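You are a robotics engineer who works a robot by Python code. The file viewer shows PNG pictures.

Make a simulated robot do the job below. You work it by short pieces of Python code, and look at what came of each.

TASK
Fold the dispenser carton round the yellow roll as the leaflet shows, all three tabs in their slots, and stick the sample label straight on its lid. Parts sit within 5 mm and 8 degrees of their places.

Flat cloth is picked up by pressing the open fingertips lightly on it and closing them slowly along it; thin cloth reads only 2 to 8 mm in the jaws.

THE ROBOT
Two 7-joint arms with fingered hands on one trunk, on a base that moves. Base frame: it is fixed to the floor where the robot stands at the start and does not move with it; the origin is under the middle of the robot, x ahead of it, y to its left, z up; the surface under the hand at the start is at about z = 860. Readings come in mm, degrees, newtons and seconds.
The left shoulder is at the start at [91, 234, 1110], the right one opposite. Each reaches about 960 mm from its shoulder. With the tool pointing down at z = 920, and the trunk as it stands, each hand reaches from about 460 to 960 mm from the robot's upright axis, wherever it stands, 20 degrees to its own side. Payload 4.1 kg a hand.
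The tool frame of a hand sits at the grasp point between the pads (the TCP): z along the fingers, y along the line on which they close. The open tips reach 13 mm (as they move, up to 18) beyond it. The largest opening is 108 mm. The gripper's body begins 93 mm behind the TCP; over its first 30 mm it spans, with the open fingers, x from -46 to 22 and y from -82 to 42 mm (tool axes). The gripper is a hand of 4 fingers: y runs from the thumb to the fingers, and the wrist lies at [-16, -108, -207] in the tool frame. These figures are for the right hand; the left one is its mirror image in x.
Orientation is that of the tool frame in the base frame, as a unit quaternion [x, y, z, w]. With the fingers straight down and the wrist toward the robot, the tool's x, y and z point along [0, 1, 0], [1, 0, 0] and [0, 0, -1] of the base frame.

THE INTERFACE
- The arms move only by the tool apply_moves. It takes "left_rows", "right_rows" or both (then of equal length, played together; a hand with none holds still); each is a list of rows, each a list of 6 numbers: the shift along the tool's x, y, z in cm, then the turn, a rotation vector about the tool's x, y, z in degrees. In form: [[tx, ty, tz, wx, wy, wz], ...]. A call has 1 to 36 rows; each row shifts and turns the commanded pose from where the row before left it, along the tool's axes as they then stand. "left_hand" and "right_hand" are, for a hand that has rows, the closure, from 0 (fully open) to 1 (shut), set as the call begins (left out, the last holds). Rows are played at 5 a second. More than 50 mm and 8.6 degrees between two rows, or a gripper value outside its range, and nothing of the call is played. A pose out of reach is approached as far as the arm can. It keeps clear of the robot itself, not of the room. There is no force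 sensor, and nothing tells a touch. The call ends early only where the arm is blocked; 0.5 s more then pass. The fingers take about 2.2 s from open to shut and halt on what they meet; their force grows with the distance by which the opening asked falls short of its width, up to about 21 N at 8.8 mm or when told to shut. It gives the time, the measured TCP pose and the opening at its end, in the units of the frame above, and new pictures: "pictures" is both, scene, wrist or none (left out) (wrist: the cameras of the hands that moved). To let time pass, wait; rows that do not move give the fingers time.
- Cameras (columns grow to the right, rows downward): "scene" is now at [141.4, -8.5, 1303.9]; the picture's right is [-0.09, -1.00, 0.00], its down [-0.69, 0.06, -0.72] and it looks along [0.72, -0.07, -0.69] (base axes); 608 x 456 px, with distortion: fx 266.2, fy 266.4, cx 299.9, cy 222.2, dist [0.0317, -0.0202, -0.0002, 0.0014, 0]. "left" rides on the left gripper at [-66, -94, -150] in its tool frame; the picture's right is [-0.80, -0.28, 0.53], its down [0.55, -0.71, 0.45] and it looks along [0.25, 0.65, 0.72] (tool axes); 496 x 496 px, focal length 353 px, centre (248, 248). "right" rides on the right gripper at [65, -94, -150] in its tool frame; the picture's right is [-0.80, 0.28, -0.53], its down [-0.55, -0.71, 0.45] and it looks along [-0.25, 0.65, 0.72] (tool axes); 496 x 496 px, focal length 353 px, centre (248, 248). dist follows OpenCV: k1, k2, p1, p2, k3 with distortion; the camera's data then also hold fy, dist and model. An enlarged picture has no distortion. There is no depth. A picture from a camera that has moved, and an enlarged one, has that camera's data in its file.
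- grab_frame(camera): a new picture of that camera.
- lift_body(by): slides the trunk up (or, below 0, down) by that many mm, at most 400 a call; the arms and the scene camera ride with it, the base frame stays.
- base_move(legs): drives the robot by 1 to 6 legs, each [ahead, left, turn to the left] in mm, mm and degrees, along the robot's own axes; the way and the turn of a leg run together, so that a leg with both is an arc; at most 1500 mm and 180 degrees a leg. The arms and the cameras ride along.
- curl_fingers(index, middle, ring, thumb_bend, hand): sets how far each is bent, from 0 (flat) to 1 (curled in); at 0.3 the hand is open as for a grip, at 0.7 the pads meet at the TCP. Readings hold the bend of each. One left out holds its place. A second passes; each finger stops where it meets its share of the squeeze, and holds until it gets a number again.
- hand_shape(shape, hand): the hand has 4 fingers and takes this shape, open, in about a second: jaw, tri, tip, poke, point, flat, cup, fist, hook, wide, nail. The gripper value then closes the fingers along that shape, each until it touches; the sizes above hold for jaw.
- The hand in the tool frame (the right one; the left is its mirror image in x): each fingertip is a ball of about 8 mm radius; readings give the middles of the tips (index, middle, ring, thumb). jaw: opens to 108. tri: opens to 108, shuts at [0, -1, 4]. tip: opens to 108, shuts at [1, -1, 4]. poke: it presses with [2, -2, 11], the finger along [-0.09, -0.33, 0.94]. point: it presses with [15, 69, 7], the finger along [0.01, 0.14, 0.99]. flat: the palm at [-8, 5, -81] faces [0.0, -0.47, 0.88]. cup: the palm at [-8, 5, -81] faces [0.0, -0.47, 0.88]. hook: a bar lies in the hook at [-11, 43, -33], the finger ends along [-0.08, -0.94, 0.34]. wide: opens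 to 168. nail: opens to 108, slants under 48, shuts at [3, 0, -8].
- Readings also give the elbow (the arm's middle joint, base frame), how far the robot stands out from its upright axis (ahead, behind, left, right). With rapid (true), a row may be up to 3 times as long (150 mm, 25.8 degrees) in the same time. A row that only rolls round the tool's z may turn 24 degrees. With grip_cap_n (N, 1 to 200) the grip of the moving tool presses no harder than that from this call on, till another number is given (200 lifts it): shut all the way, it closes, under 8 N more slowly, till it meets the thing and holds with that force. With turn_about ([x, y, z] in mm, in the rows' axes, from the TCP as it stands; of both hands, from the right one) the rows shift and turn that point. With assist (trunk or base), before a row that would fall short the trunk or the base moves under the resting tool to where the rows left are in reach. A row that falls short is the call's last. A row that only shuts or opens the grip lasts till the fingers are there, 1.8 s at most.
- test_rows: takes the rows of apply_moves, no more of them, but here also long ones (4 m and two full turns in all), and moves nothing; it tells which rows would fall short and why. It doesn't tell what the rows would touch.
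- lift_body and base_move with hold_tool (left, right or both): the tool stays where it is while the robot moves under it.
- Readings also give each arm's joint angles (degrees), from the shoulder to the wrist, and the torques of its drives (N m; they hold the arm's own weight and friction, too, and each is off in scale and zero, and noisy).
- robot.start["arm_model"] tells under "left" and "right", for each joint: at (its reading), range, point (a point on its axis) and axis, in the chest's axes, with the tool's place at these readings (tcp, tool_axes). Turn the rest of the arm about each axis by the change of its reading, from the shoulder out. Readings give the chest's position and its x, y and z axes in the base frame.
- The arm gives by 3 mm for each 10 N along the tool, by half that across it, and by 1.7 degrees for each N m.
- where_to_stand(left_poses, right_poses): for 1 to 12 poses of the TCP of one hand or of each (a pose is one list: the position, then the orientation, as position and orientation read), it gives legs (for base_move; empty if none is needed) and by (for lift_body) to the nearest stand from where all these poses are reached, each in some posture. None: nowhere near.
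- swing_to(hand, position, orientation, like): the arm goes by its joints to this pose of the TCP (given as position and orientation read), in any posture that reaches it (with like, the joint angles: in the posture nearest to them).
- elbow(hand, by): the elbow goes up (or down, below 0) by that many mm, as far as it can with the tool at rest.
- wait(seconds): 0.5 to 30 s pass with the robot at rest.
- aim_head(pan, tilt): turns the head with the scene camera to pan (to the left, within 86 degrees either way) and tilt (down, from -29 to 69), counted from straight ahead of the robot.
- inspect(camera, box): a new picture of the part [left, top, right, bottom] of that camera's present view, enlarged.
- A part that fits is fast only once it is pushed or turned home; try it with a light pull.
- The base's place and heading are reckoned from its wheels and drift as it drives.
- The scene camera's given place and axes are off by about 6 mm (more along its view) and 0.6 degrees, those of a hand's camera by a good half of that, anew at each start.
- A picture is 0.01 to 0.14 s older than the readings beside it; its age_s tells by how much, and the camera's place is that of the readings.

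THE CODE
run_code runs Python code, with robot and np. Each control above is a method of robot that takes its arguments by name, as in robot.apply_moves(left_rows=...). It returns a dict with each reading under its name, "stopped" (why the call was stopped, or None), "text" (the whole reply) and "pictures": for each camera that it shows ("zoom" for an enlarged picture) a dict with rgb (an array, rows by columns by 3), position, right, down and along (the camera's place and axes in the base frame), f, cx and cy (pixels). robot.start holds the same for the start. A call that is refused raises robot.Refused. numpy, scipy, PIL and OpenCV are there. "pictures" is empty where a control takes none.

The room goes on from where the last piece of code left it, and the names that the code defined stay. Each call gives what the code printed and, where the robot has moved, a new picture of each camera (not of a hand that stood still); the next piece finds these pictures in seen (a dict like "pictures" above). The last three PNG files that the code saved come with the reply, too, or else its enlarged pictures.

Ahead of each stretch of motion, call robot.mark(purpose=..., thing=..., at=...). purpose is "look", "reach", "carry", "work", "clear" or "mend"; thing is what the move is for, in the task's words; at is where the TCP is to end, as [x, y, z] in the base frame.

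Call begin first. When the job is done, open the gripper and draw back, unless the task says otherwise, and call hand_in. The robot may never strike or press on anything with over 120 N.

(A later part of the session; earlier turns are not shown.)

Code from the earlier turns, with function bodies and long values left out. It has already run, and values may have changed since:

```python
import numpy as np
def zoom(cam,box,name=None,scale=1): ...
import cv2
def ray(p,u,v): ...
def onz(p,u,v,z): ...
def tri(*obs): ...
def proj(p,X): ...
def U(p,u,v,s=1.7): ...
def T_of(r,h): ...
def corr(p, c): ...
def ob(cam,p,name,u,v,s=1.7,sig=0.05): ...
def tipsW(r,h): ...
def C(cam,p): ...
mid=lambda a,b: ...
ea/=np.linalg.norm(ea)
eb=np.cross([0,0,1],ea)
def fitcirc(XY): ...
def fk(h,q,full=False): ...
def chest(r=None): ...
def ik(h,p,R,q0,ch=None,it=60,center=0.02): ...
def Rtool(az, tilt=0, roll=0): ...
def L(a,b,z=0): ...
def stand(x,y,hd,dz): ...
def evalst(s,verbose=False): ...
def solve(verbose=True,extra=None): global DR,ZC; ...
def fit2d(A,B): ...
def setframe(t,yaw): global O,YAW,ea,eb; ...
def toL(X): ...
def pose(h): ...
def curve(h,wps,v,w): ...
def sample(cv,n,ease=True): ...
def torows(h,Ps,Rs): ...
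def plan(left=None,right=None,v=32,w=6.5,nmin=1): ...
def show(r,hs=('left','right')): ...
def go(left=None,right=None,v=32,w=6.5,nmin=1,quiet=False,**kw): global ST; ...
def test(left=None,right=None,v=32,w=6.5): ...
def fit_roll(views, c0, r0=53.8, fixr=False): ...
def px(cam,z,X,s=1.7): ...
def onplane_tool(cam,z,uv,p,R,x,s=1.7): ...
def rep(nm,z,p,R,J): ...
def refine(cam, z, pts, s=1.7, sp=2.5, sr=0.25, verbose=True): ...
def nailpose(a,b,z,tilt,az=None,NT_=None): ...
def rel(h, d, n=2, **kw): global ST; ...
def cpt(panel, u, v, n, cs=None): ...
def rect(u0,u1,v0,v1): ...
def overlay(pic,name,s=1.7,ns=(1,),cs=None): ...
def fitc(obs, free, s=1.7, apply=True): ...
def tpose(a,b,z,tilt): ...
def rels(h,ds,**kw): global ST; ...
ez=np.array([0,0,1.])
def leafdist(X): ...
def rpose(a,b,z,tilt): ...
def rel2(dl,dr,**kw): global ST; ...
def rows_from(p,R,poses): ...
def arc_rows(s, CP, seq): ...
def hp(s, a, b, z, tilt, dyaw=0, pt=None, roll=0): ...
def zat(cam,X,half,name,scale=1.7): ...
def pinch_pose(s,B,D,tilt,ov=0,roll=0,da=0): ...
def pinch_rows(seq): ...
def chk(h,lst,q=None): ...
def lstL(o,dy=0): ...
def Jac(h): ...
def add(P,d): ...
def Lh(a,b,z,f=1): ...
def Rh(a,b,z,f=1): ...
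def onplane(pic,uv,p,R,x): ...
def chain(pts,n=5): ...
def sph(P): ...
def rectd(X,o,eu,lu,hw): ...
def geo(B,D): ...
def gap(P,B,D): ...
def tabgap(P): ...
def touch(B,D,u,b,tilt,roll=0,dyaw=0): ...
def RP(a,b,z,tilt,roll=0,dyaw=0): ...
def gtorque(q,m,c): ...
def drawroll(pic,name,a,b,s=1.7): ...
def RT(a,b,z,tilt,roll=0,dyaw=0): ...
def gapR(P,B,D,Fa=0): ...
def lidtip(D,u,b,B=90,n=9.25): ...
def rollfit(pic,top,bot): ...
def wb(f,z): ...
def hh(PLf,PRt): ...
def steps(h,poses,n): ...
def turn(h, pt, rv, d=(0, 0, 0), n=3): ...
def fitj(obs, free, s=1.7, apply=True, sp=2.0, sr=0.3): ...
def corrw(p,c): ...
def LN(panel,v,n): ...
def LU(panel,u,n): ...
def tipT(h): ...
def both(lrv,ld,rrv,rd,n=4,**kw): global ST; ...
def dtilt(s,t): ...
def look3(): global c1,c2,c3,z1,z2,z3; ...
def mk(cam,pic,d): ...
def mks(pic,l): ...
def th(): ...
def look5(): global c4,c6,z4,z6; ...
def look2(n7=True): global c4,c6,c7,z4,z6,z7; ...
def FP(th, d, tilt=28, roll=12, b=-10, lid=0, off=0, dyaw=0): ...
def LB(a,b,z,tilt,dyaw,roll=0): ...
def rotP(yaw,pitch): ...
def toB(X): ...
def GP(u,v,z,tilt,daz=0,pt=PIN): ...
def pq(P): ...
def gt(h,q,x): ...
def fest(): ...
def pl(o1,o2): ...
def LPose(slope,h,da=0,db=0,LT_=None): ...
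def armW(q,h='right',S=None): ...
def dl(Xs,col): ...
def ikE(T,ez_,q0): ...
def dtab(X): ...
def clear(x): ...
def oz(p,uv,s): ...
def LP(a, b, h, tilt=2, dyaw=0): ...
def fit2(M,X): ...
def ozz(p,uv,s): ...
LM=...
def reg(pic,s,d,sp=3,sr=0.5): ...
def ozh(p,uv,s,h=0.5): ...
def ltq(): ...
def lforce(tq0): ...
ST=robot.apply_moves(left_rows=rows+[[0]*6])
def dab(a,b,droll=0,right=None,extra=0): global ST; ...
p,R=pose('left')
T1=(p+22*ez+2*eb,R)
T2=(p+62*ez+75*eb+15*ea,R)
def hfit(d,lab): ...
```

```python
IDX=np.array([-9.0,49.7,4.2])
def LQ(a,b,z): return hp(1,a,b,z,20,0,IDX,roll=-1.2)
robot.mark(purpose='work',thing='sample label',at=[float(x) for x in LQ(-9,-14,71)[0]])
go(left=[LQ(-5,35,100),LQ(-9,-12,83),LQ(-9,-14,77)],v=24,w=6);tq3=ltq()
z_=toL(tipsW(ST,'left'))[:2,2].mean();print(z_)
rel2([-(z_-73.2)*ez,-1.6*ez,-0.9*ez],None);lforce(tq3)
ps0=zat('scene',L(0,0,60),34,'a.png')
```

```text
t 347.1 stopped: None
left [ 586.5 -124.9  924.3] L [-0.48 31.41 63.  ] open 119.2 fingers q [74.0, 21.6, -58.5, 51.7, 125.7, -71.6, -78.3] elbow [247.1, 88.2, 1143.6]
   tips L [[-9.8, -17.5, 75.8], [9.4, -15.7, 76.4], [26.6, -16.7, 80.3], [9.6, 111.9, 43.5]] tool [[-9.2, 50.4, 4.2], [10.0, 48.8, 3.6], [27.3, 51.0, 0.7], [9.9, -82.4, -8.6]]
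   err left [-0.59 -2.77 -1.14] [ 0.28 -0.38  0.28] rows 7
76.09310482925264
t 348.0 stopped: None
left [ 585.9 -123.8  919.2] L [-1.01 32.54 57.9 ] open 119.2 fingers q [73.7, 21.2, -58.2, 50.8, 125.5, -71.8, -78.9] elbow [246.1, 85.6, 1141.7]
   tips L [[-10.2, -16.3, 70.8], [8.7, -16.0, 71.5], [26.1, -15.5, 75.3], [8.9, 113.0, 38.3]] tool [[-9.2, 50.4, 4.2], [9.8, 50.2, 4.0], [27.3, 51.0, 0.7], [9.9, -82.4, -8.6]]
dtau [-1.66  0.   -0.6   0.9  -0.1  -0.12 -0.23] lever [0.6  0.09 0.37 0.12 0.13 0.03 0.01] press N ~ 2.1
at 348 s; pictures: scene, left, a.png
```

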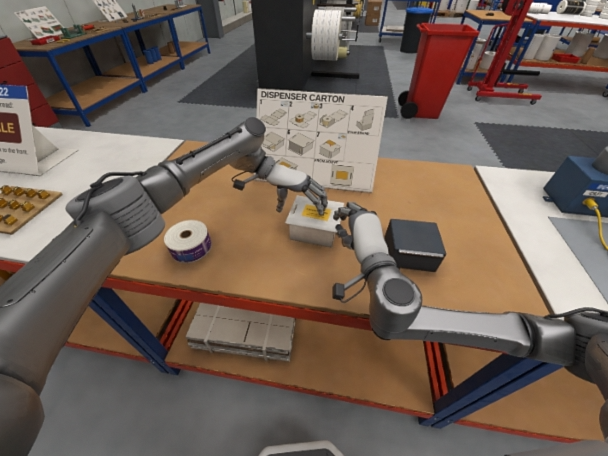

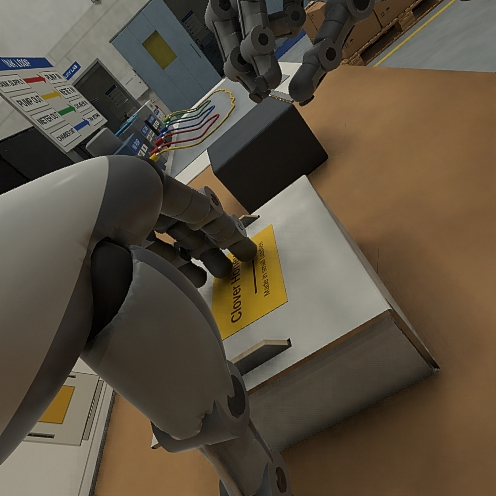

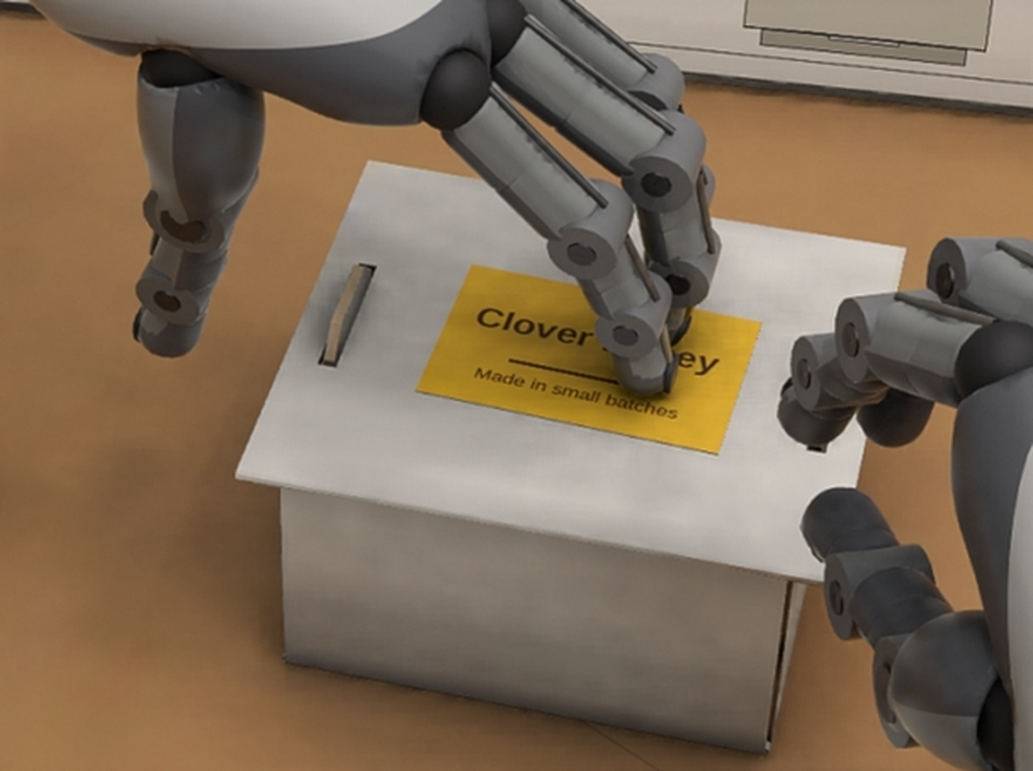

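```python
p,R=pose('left')
robot.mark(purpose='work',thing='sample label',at=[float(x) for x in p+9*eb])
rel2([-1.6*ez,3*eb,3*eb,3*eb],None);lforce(tq3)
ps1=zat('scene',L(0,0,60),34,'a.png')
pw=C('right',zat('right',L(0,0,64),62,'c.png',1.9))
```

```text
t 349.3 stopped: None
left [ 586.9 -115.6  920.4] L [ 0.45 40.67 59.1 ] open 119.3 fingers q [73.6, 21.1, -57.5, 49.2, 125.5, -73.1, -80.1] elbow [246.1, 85.6, 1141.7]
   tips L [[-8.9, -8.1, 72.2], [9.9, -6.2, 73.9], [27.5, -7.3, 76.7], [10.5, 121.1, 39.1]] tool [[-9.2, 50.4, 4.2], [9.6, 49.1, 2.5], [27.3, 51.0, 0.7], [9.9, -82.4, -8.6]]
dtau [-2.56  0.09 -1.43 -0.53 -0.98 -0.07 -0.18] lever [0.6  0.09 0.36 0.13 0.13 0.03 0.01] press N ~ 4.2
at 349 s; pictures: scene, left, a.png, c.png
```

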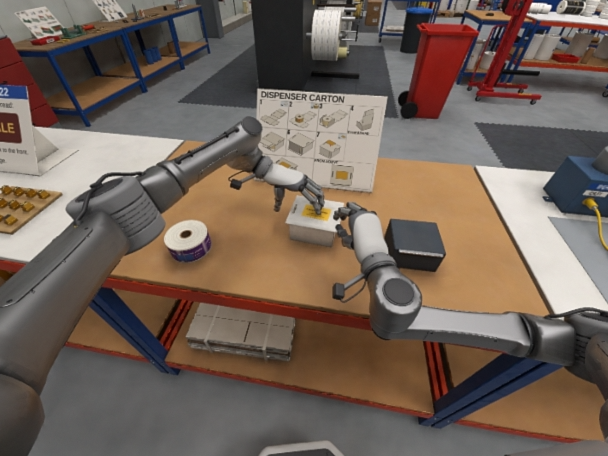

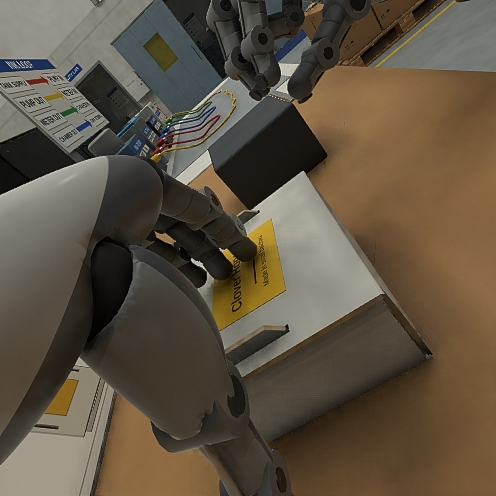

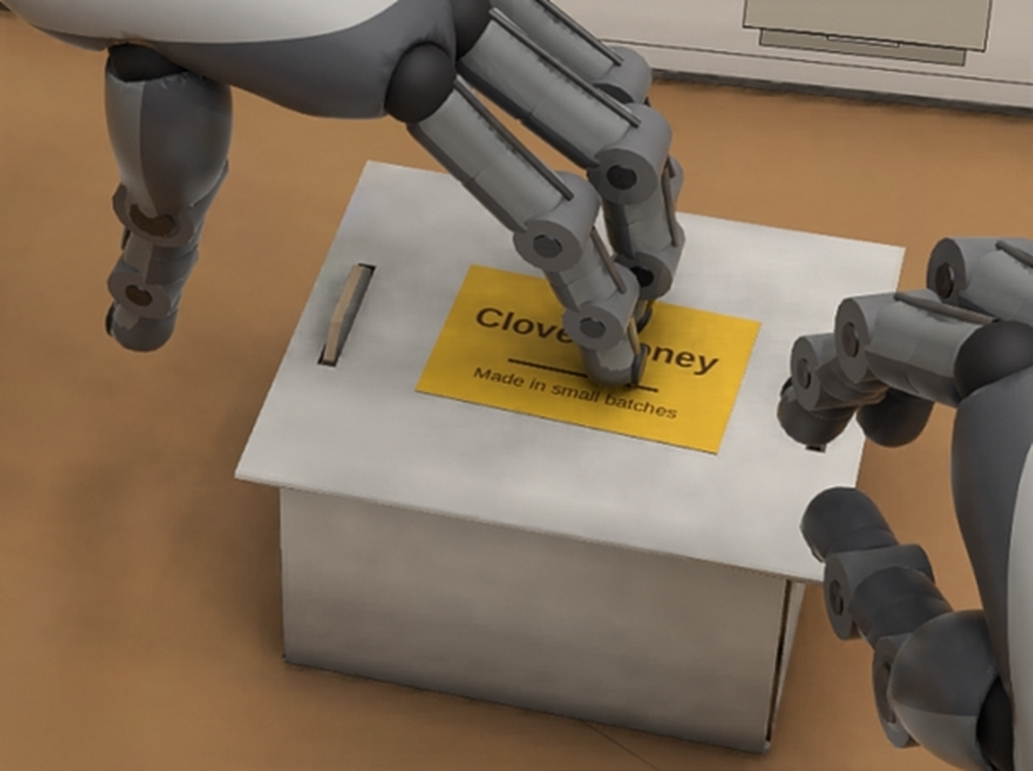

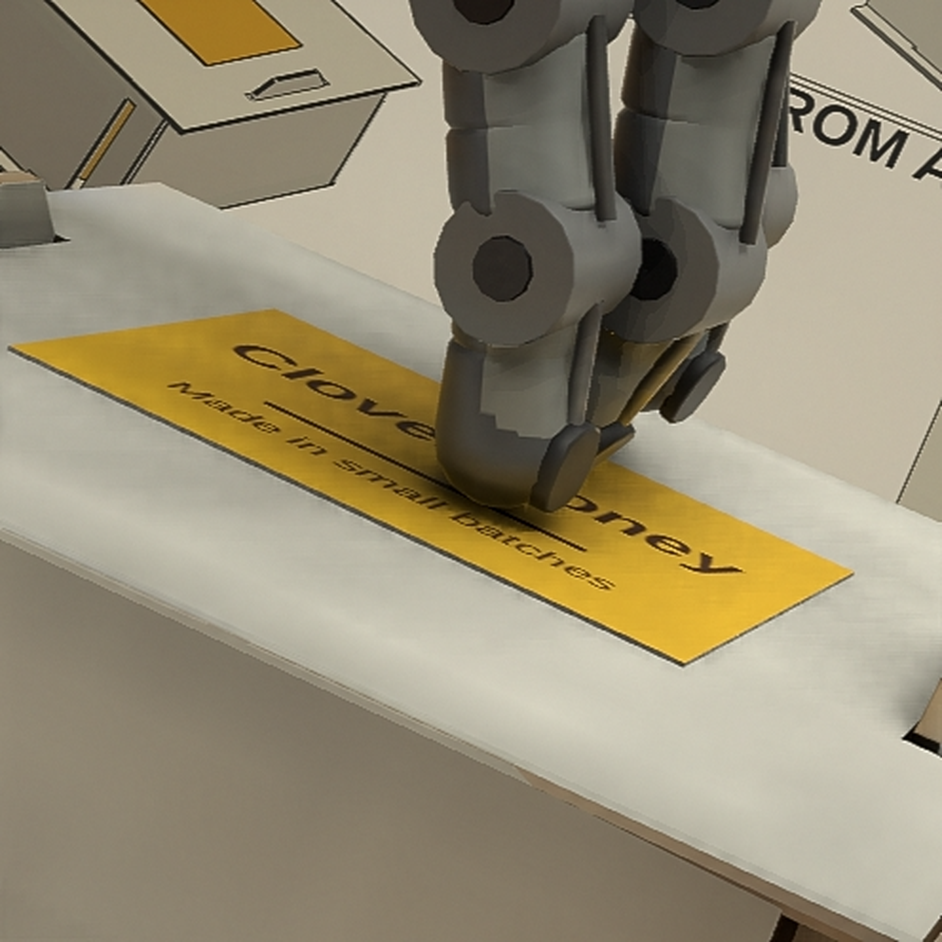

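```python
p,R=pose('left')
robot.mark(purpose='work',thing='sample label',at=[float(x) for x in p+8*eb])
rel2([-2.5*ez+1.5*eb,-2.5*ez+3*eb,3.5*eb],None);lforce(tq3)
ps1=zat('scene',L(0,0,60),34,'a.png')
pw=C('right',zat('right',L(0,0,64),62,'c.png',1.9))
pl_=C('left',zoom('left',[195,200,335,340],'b.png',1.9))
```

```text
t 350.4 stopped: None
left [ 586.2 -109.   917.6] L [ 0.13 47.3  56.3 ] open 119.9 fingers q [73.3, 21.0, -56.7, 47.8, 125.5, -74.2, -81.4] elbow [249.4, 84.2, 1139.4]
   tips L [[-8.3, -0.4, 69.7], [9.5, -2.6, 73.1], [27.1, -0.6, 74.5], [10.4, 127.5, 35.5]] tool [[-8.2, 49.4, 4.1], [9.7, 52.5, 2.2], [27.3, 51.0, 0.7], [9.9, -82.4, -8.6]]
dtau [-5.67  1.17 -3.95 -1.48 -1.84 -0.52 -0.24] lever [0.6  0.09 0.36 0.13 0.13 0.03 0.01] press N ~ 9.7
at 350 s; pictures: scene, left, a.png, c.png, b.png
```

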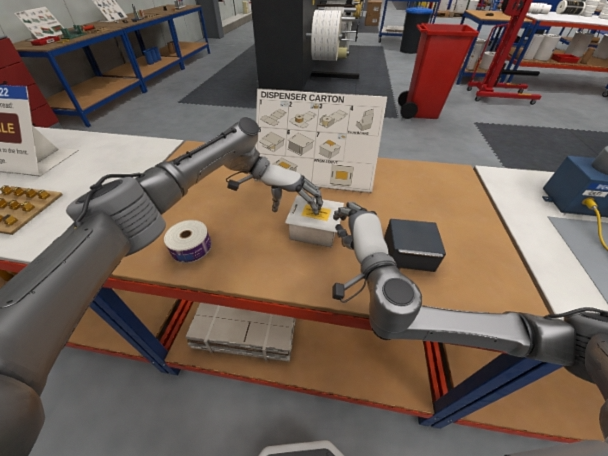

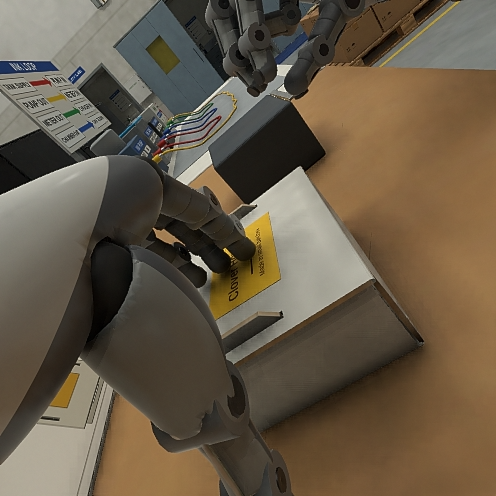

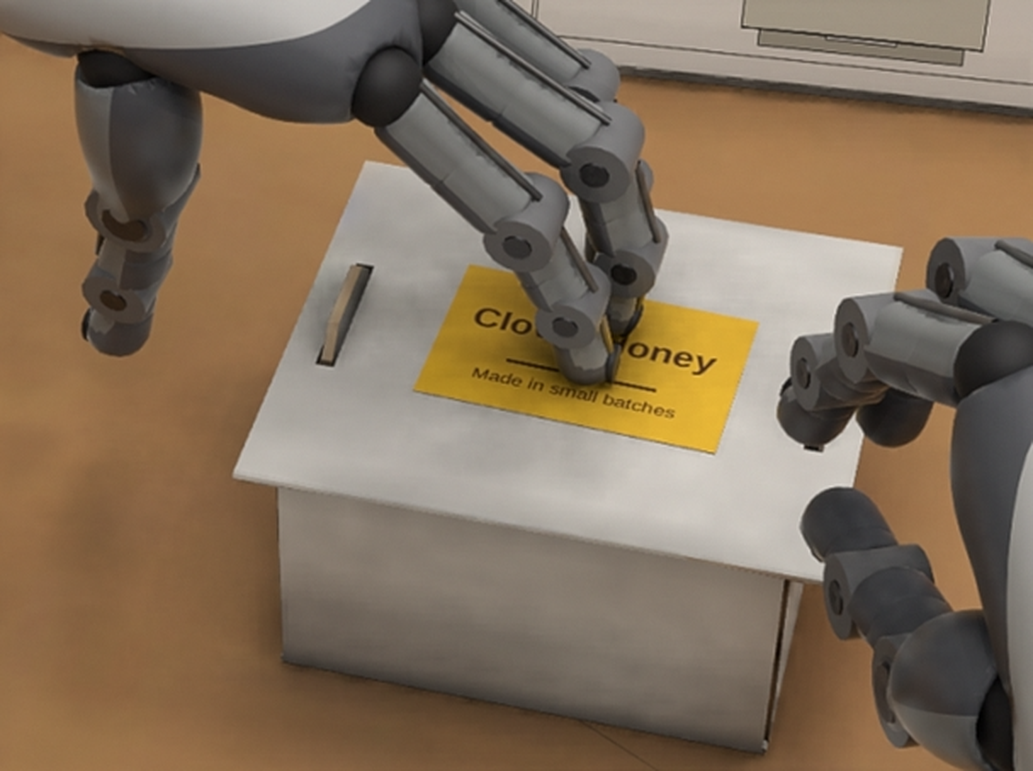

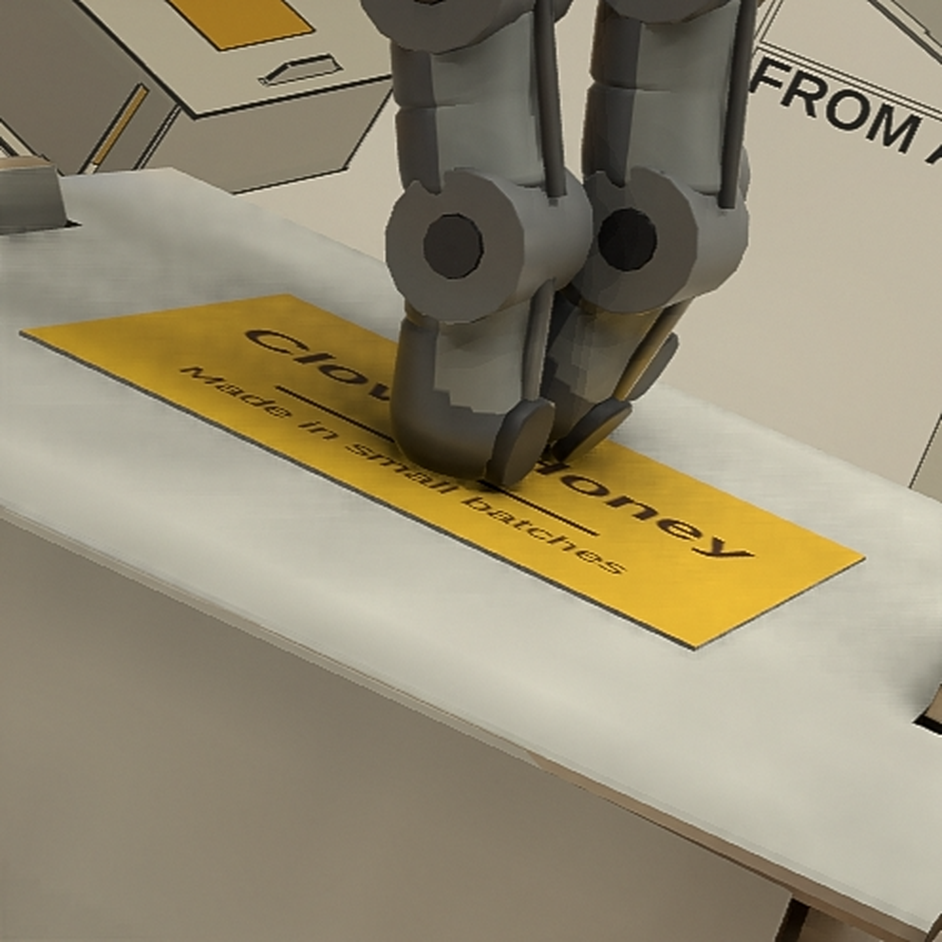

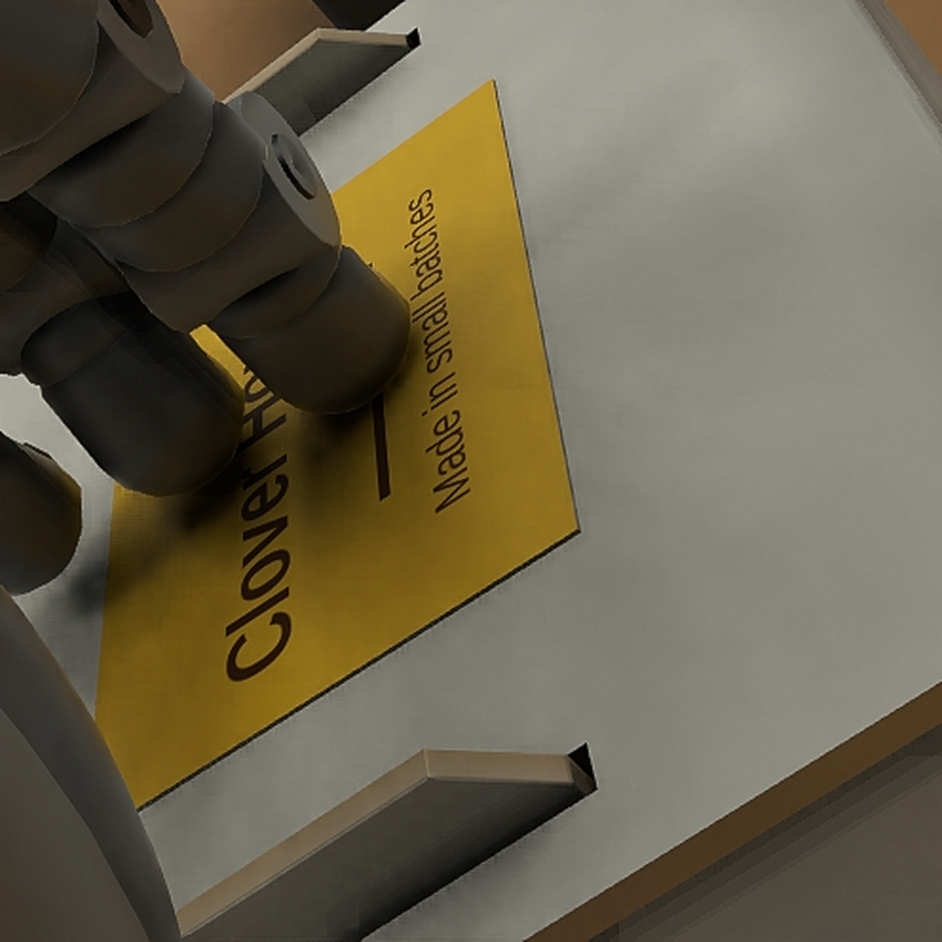

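```python
p,R=pose('left')
robot.mark(purpose='work',thing='sample label',at=[float(x) for x in p+30*eb])
rel2([7*eb,10*eb,10*eb,4*eb+8*ez,3*eb+22*ez,6*eb+22*ez],None)
p,R=pose('left');pr,Rr=pose('right')
TL=(p+45*ez+100*eb-25*ea,R);TR=(pr+65*ez-45*ea-25*eb,Rr)
test(left=[TL],right=[TR],v=22,w=6)
robot.mark(purpose='clear',thing='dispenser carton',at=[float(x) for x in TL[0]])
go(left=[TL],right=[TR],v=20,w=6,left_hand=0.0,right_hand=0.0)
ps=C('scene',zat('scene',L(0,0,55),34,'a.png'))
pl_=C('left',zat('left',L(0,0,45),70,'b.png',1.9))
pw=C('right',zat('right',L(0,0,45),80,'c.png',1.9))
```

```text
t 352.2 stopped: None
left [584.4 -66.5 967.1] L [  0.75  89.84 105.8 ] open 118.8 fingers q [76.0, 25.7, -55.5, 49.2, 126.9, -78.3, -79.2] elbow [242.7, 109.2, 1167.5]
   tips L [[-8.1, 42.0, 118.6], [10.9, 42.9, 118.7], [27.9, 41.8, 123.1], [10.7, 170.4, 86.5]] tool [[-8.8, 49.4, 3.8], [10.2, 48.5, 3.9], [27.3, 51.0, 0.7], [9.9, -82.4, -8.6]]
7 every row is in reach
left fingertips at the last pose, as now bent (base frame): [[547.0, -17.0, 1023.0], [566.0, -16.0, 1024.0], [583.0, -16.0, 1028.0], [559.0, 111.0, 991.0]]
right fingertips at the last pose, as now bent (base frame): [[467.0, -251.0, 1058.0], [476.0, -267.0, 1054.0], [425.0, -321.0, 1078.0], [456.0, -261.0, 1038.0]]
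t 354.7 stopped: None
left [ 553.3   30.8 1011.9] L [-24.75 188.75 150.6 ] open 104.3 nail q [76.5, 34.6, -52.2, 48.8, 129.1, -87.8, -81.1] elbow [209.7, 151.3, 1191.4]
   tips L [[-24.4, 130.4, 168.3], [-16.3, 209.7, 197.4], [0.5, 215.6, 205.2], [-17.4, 244.8, 128.3]] tool [[0.5, 60.9, 3.1], [9.9, -3.9, -50.9], [26.9, -6.9, -59.7], [7.1, -60.3, 2.3]]
right [ 460.6 -261.2 1046.8] L [-133.93  -97.5   185.5 ] open 105.8 tri q [29.4, 51.9, -67.0, 141.0, -44.5, -80.7, 96.6] elbow [346.7, -707.5, 1002.7]
   tips L [[-97.2, -81.9, 233.3], [-88.9, -98.1, 229.9], [-167.1, -149.0, 209.1], [-166.4, -107.9, 134.9]] tool [[8.8, 61.5, 4.5], [-9.7, 62.3, 4.7], [-26.7, -6.3, -59.6], [-6.6, -60.6, 2.4]]
   err left [-0.45 -1.11 -0.2 ] [-0.12  0.11 -0.02] rows 7
   err right [-0.7   0.52 -0.5 ] [0. 0. 0.] rows 7
at 355 s; pictures: scene, right, left, a.png, b.png, c.png
```

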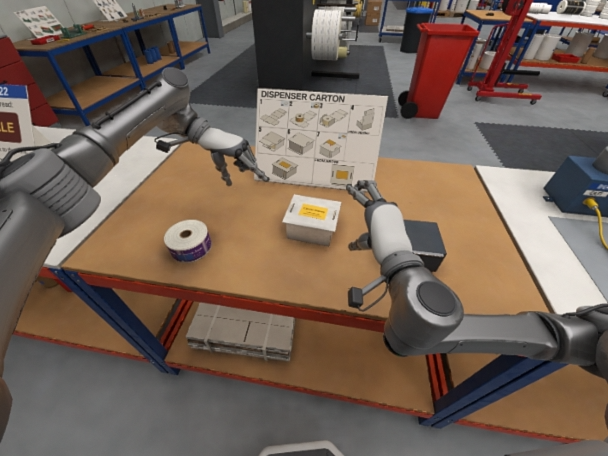

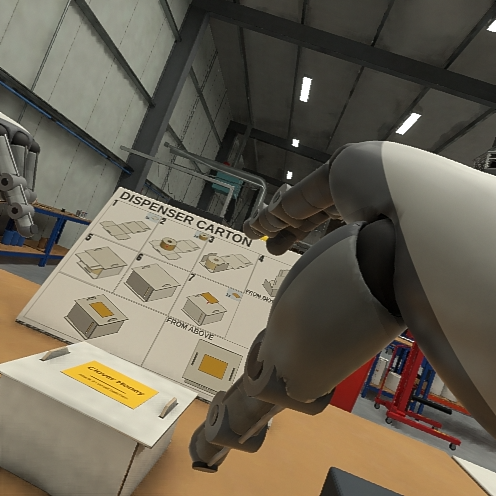

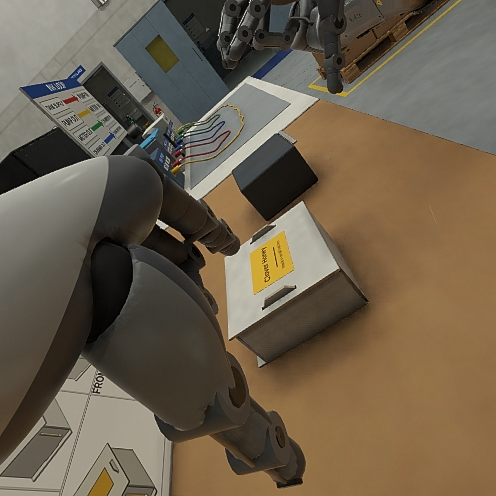

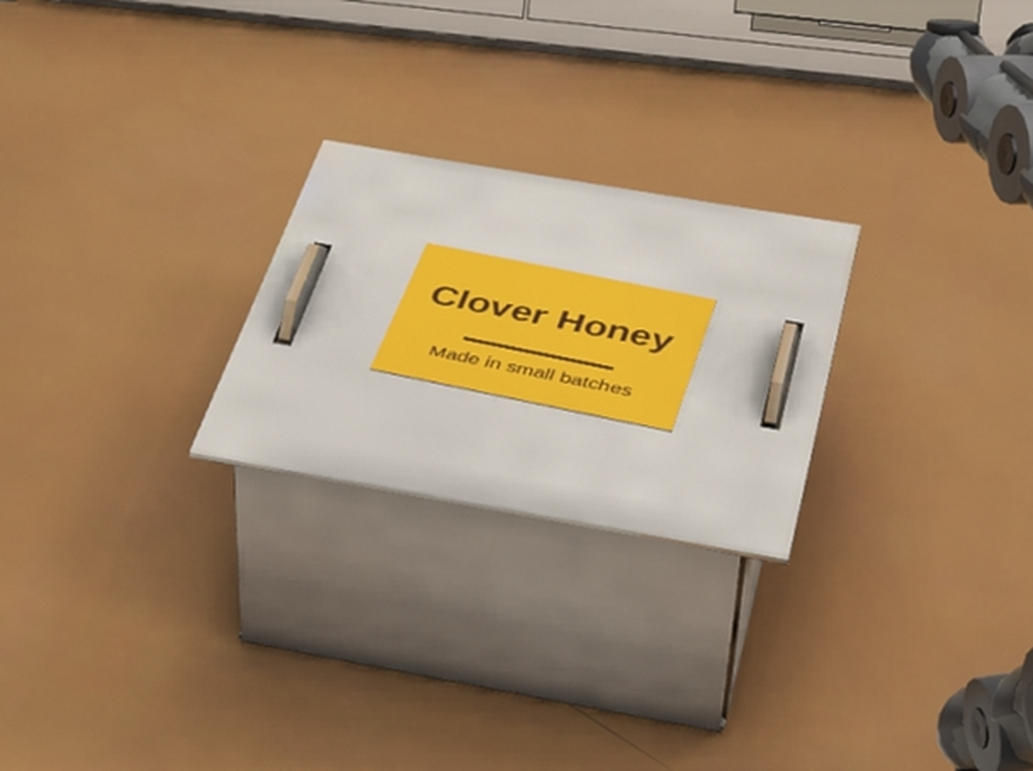

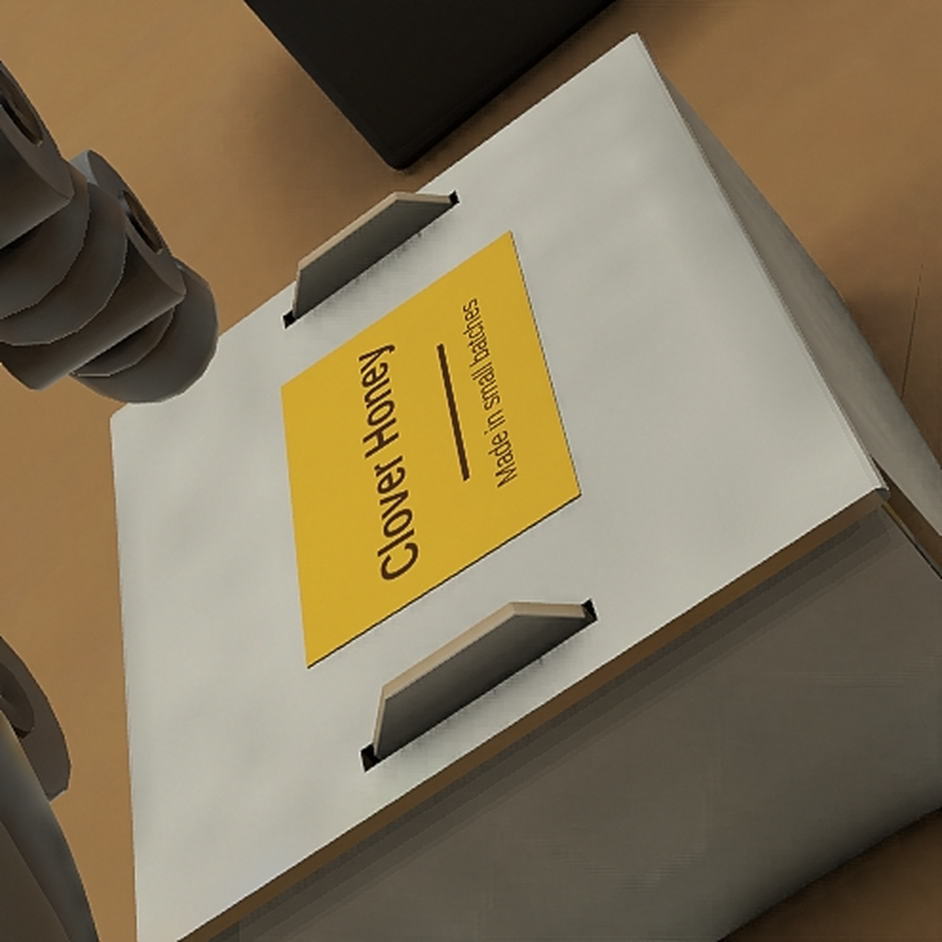

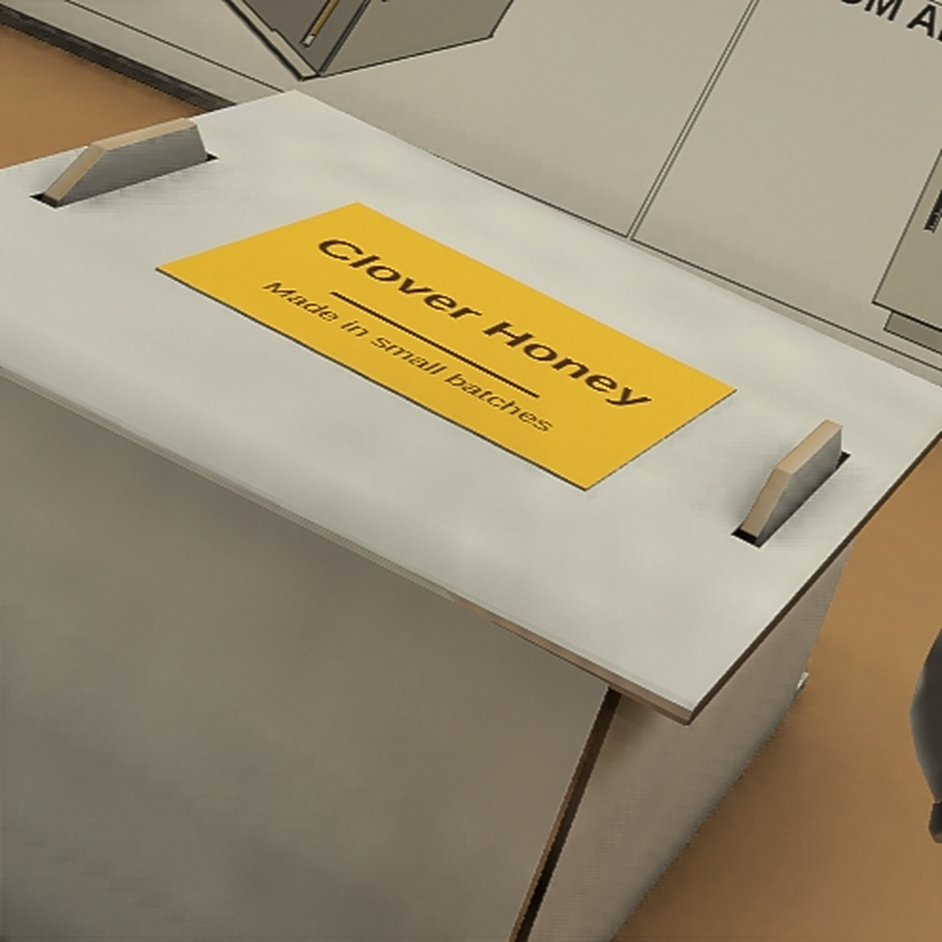

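```python
hfit({'fl':(323,140),'fr':(861,226),'nl':(190,454),'nr':(789,558),'Lfi':(332,244),'Lno':(273,343),'Rno':(779,429),'Rni':(760,427),'Rfi':(785,320),'Rfo':(803,323)},[(427,243),(717,300),(672,431),(370,368)])
zoom('left',[215,315,290,390],'a.png',1.9)
zoom('left',[325,255,385,315],'b.png',1.9)
zoom('scene',[150,80,470,320],'c.png',1.7)
```

```text
[[27.399999618530273, 35.400001525878906], [23.799999237060547, -40.79999923706055], [-26.100000381469727, -38.20000076293945], [-22.100000381469727, 37.79999923706055]] centre [ 0.7 -1.4] yaw -2.9 [0.3 0.2 0.  0.2]
at 355 s; pictures: a.png, b.png, c.png
```

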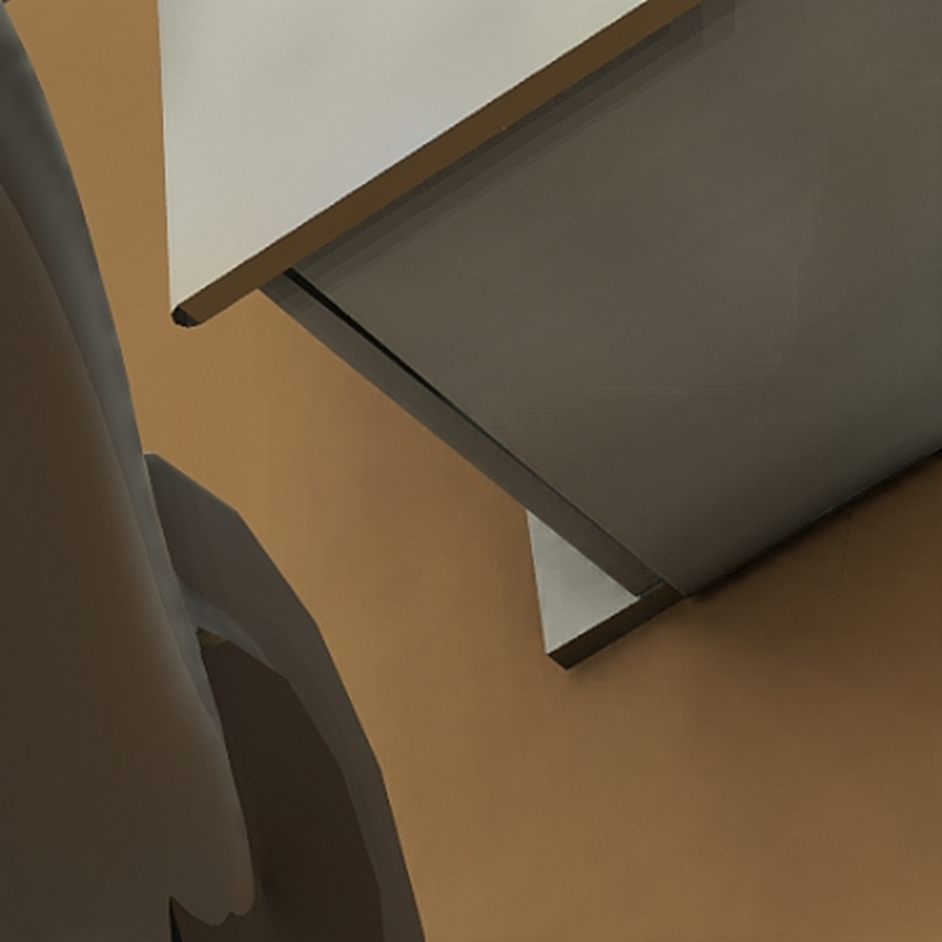

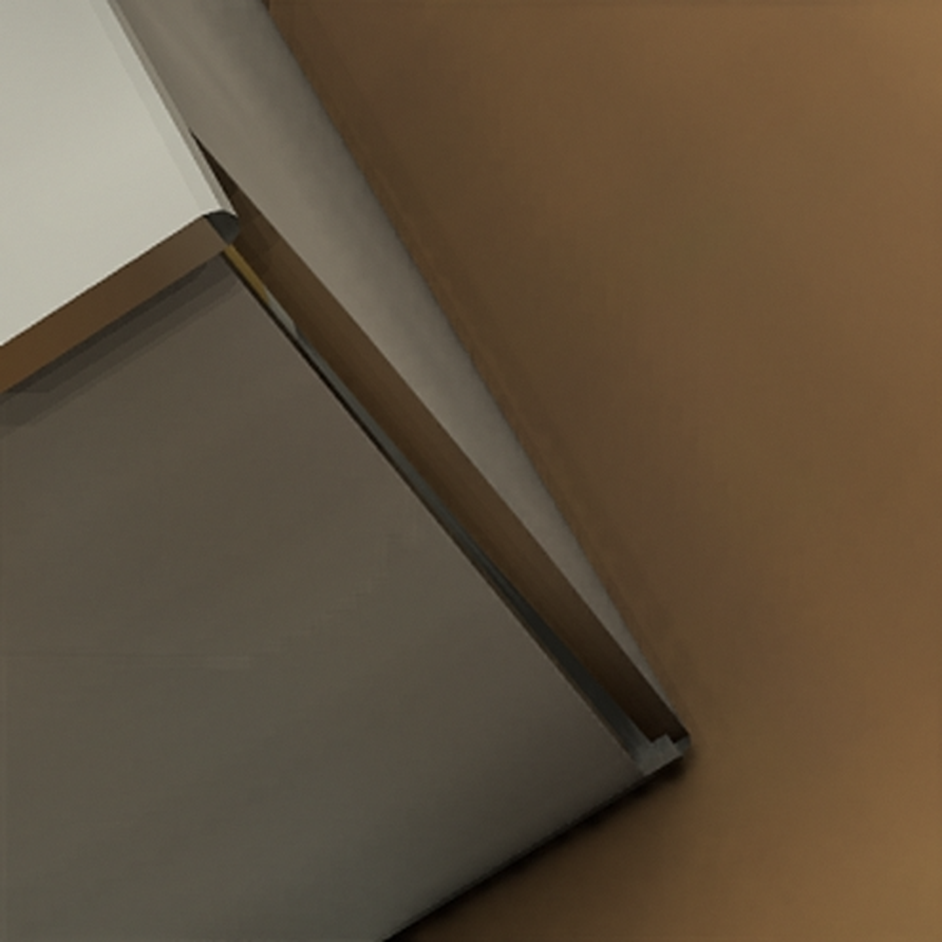

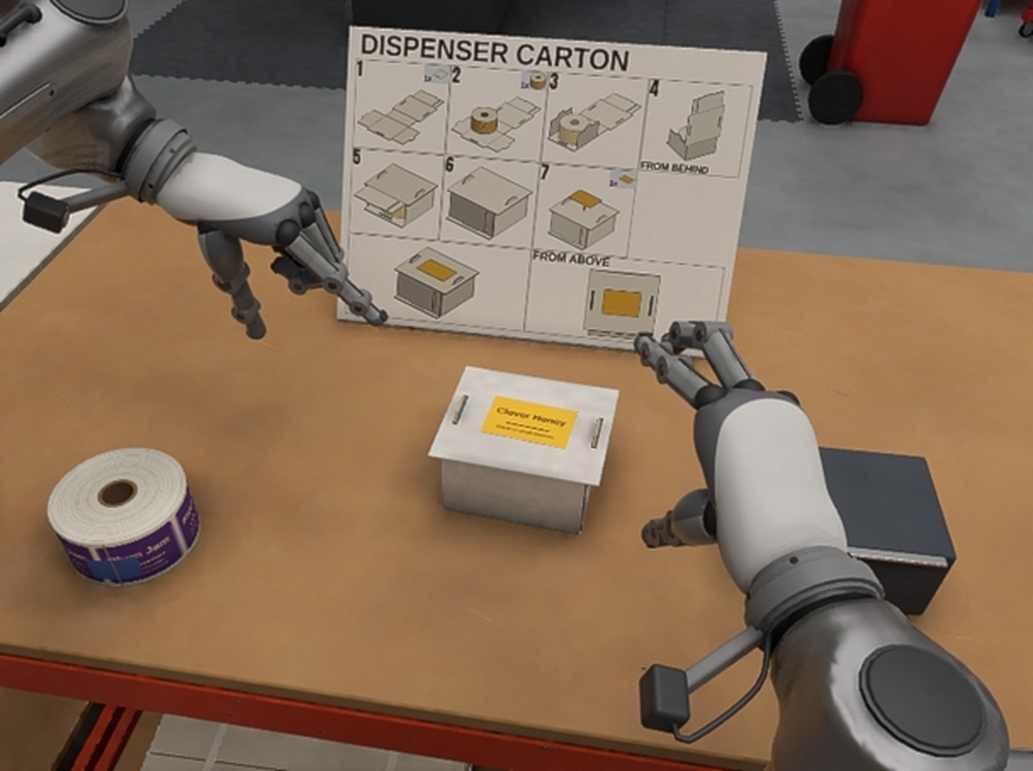

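```python
from PIL import Image
r = robot.grab_frame(camera="scene")
p = r["pictures"]["scene"]
Image.fromarray(p["rgb"]).resize((1216,912), Image.LANCZOS).save("final_scene.png")
print(r["text"][:1500])
r2 = robot.grab_frame(camera="left")
Image.fromarray(r2["pictures"]["left"]["rgb"]).resize((992,992), Image.LANCZOS).save("final_left.png")
r3 = robot.grab_frame(camera="right")
Image.fromarray(r3["pictures"]["right"]["rgb"]).resize((992,992), Image.LANCZOS).save("final_right.png")
```

```text
taken
at 355 s; pictures: final_scene.png, final_left.png, final_right.png
```

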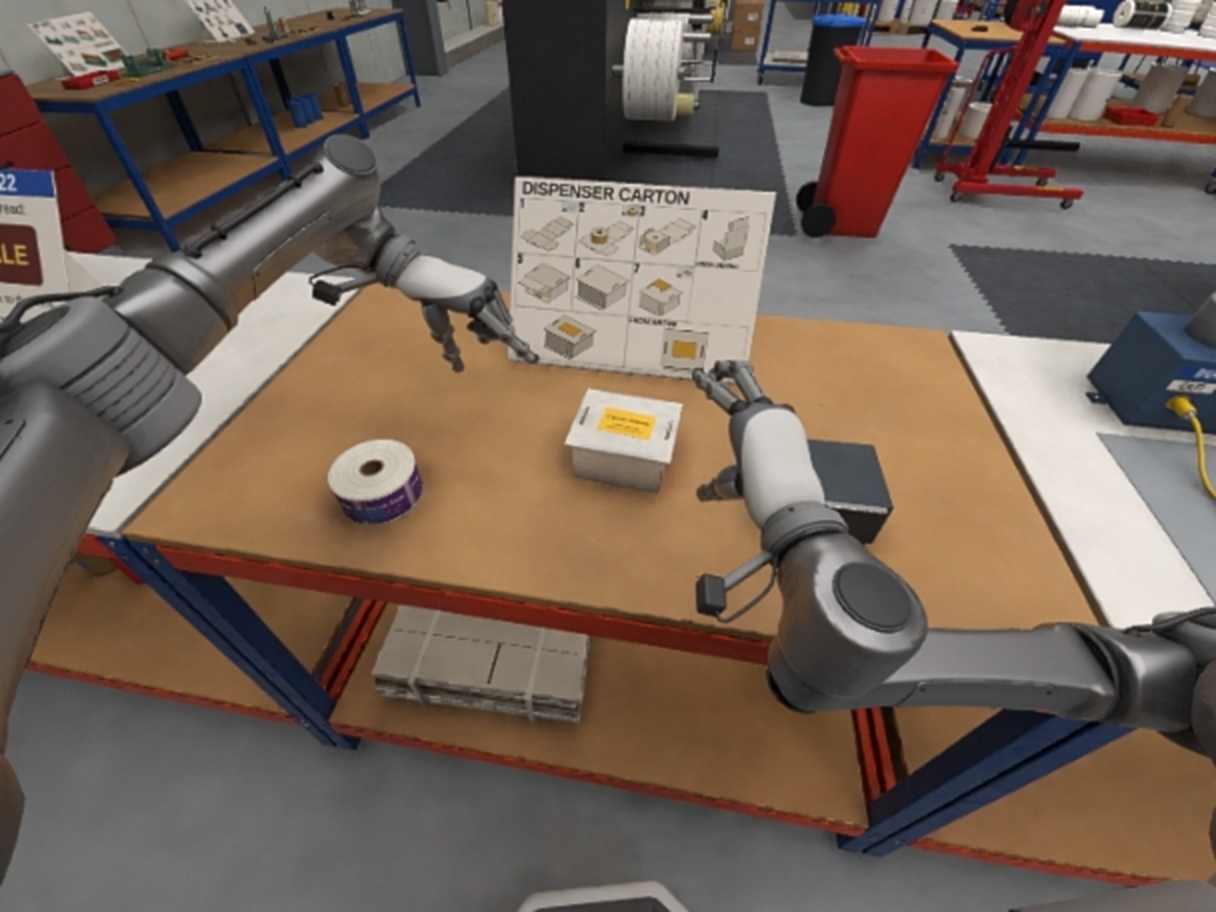

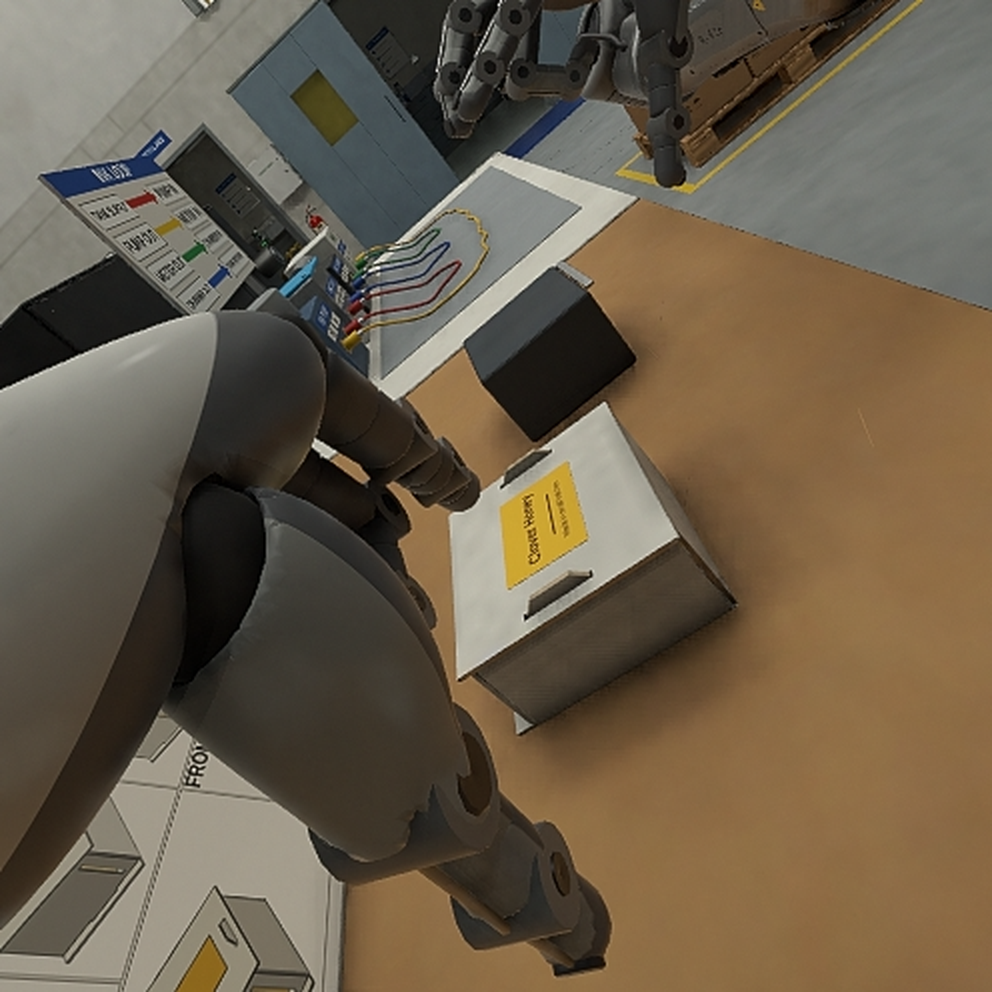

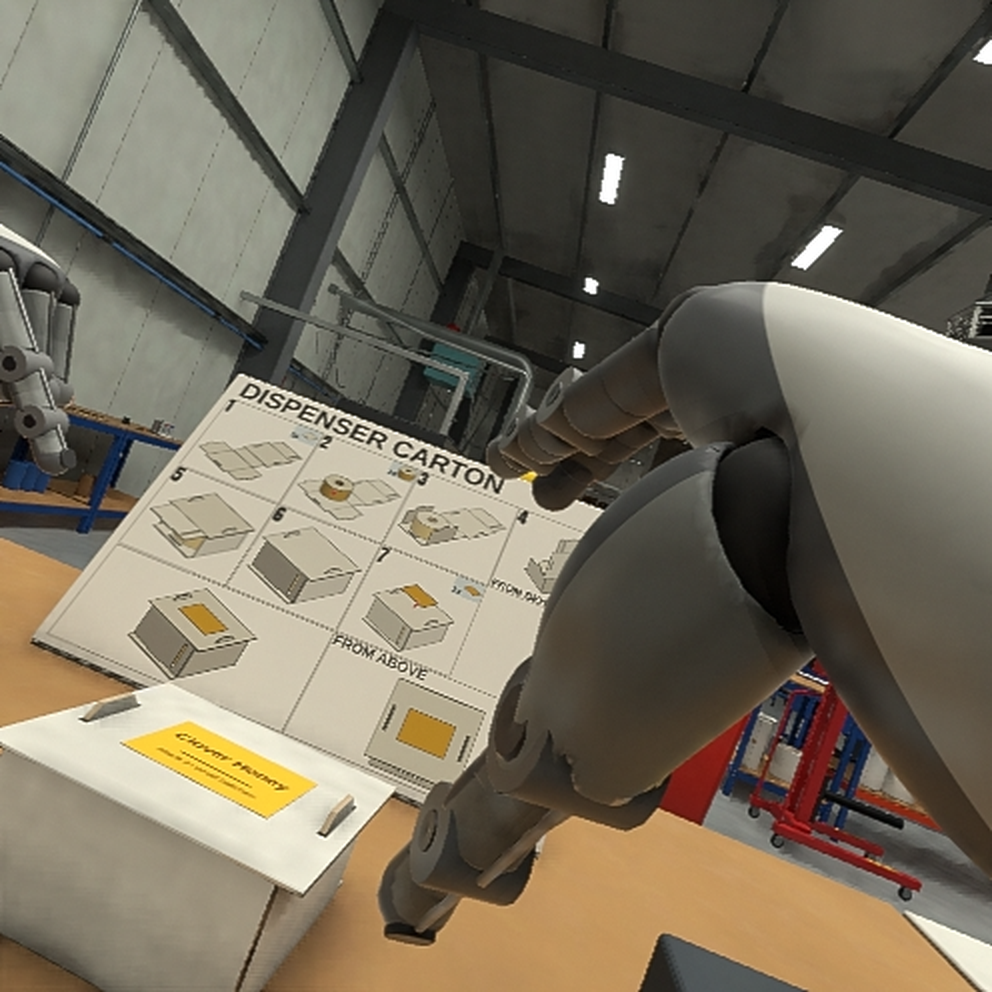

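Request:
hand_in()

```text
Handed in.
```

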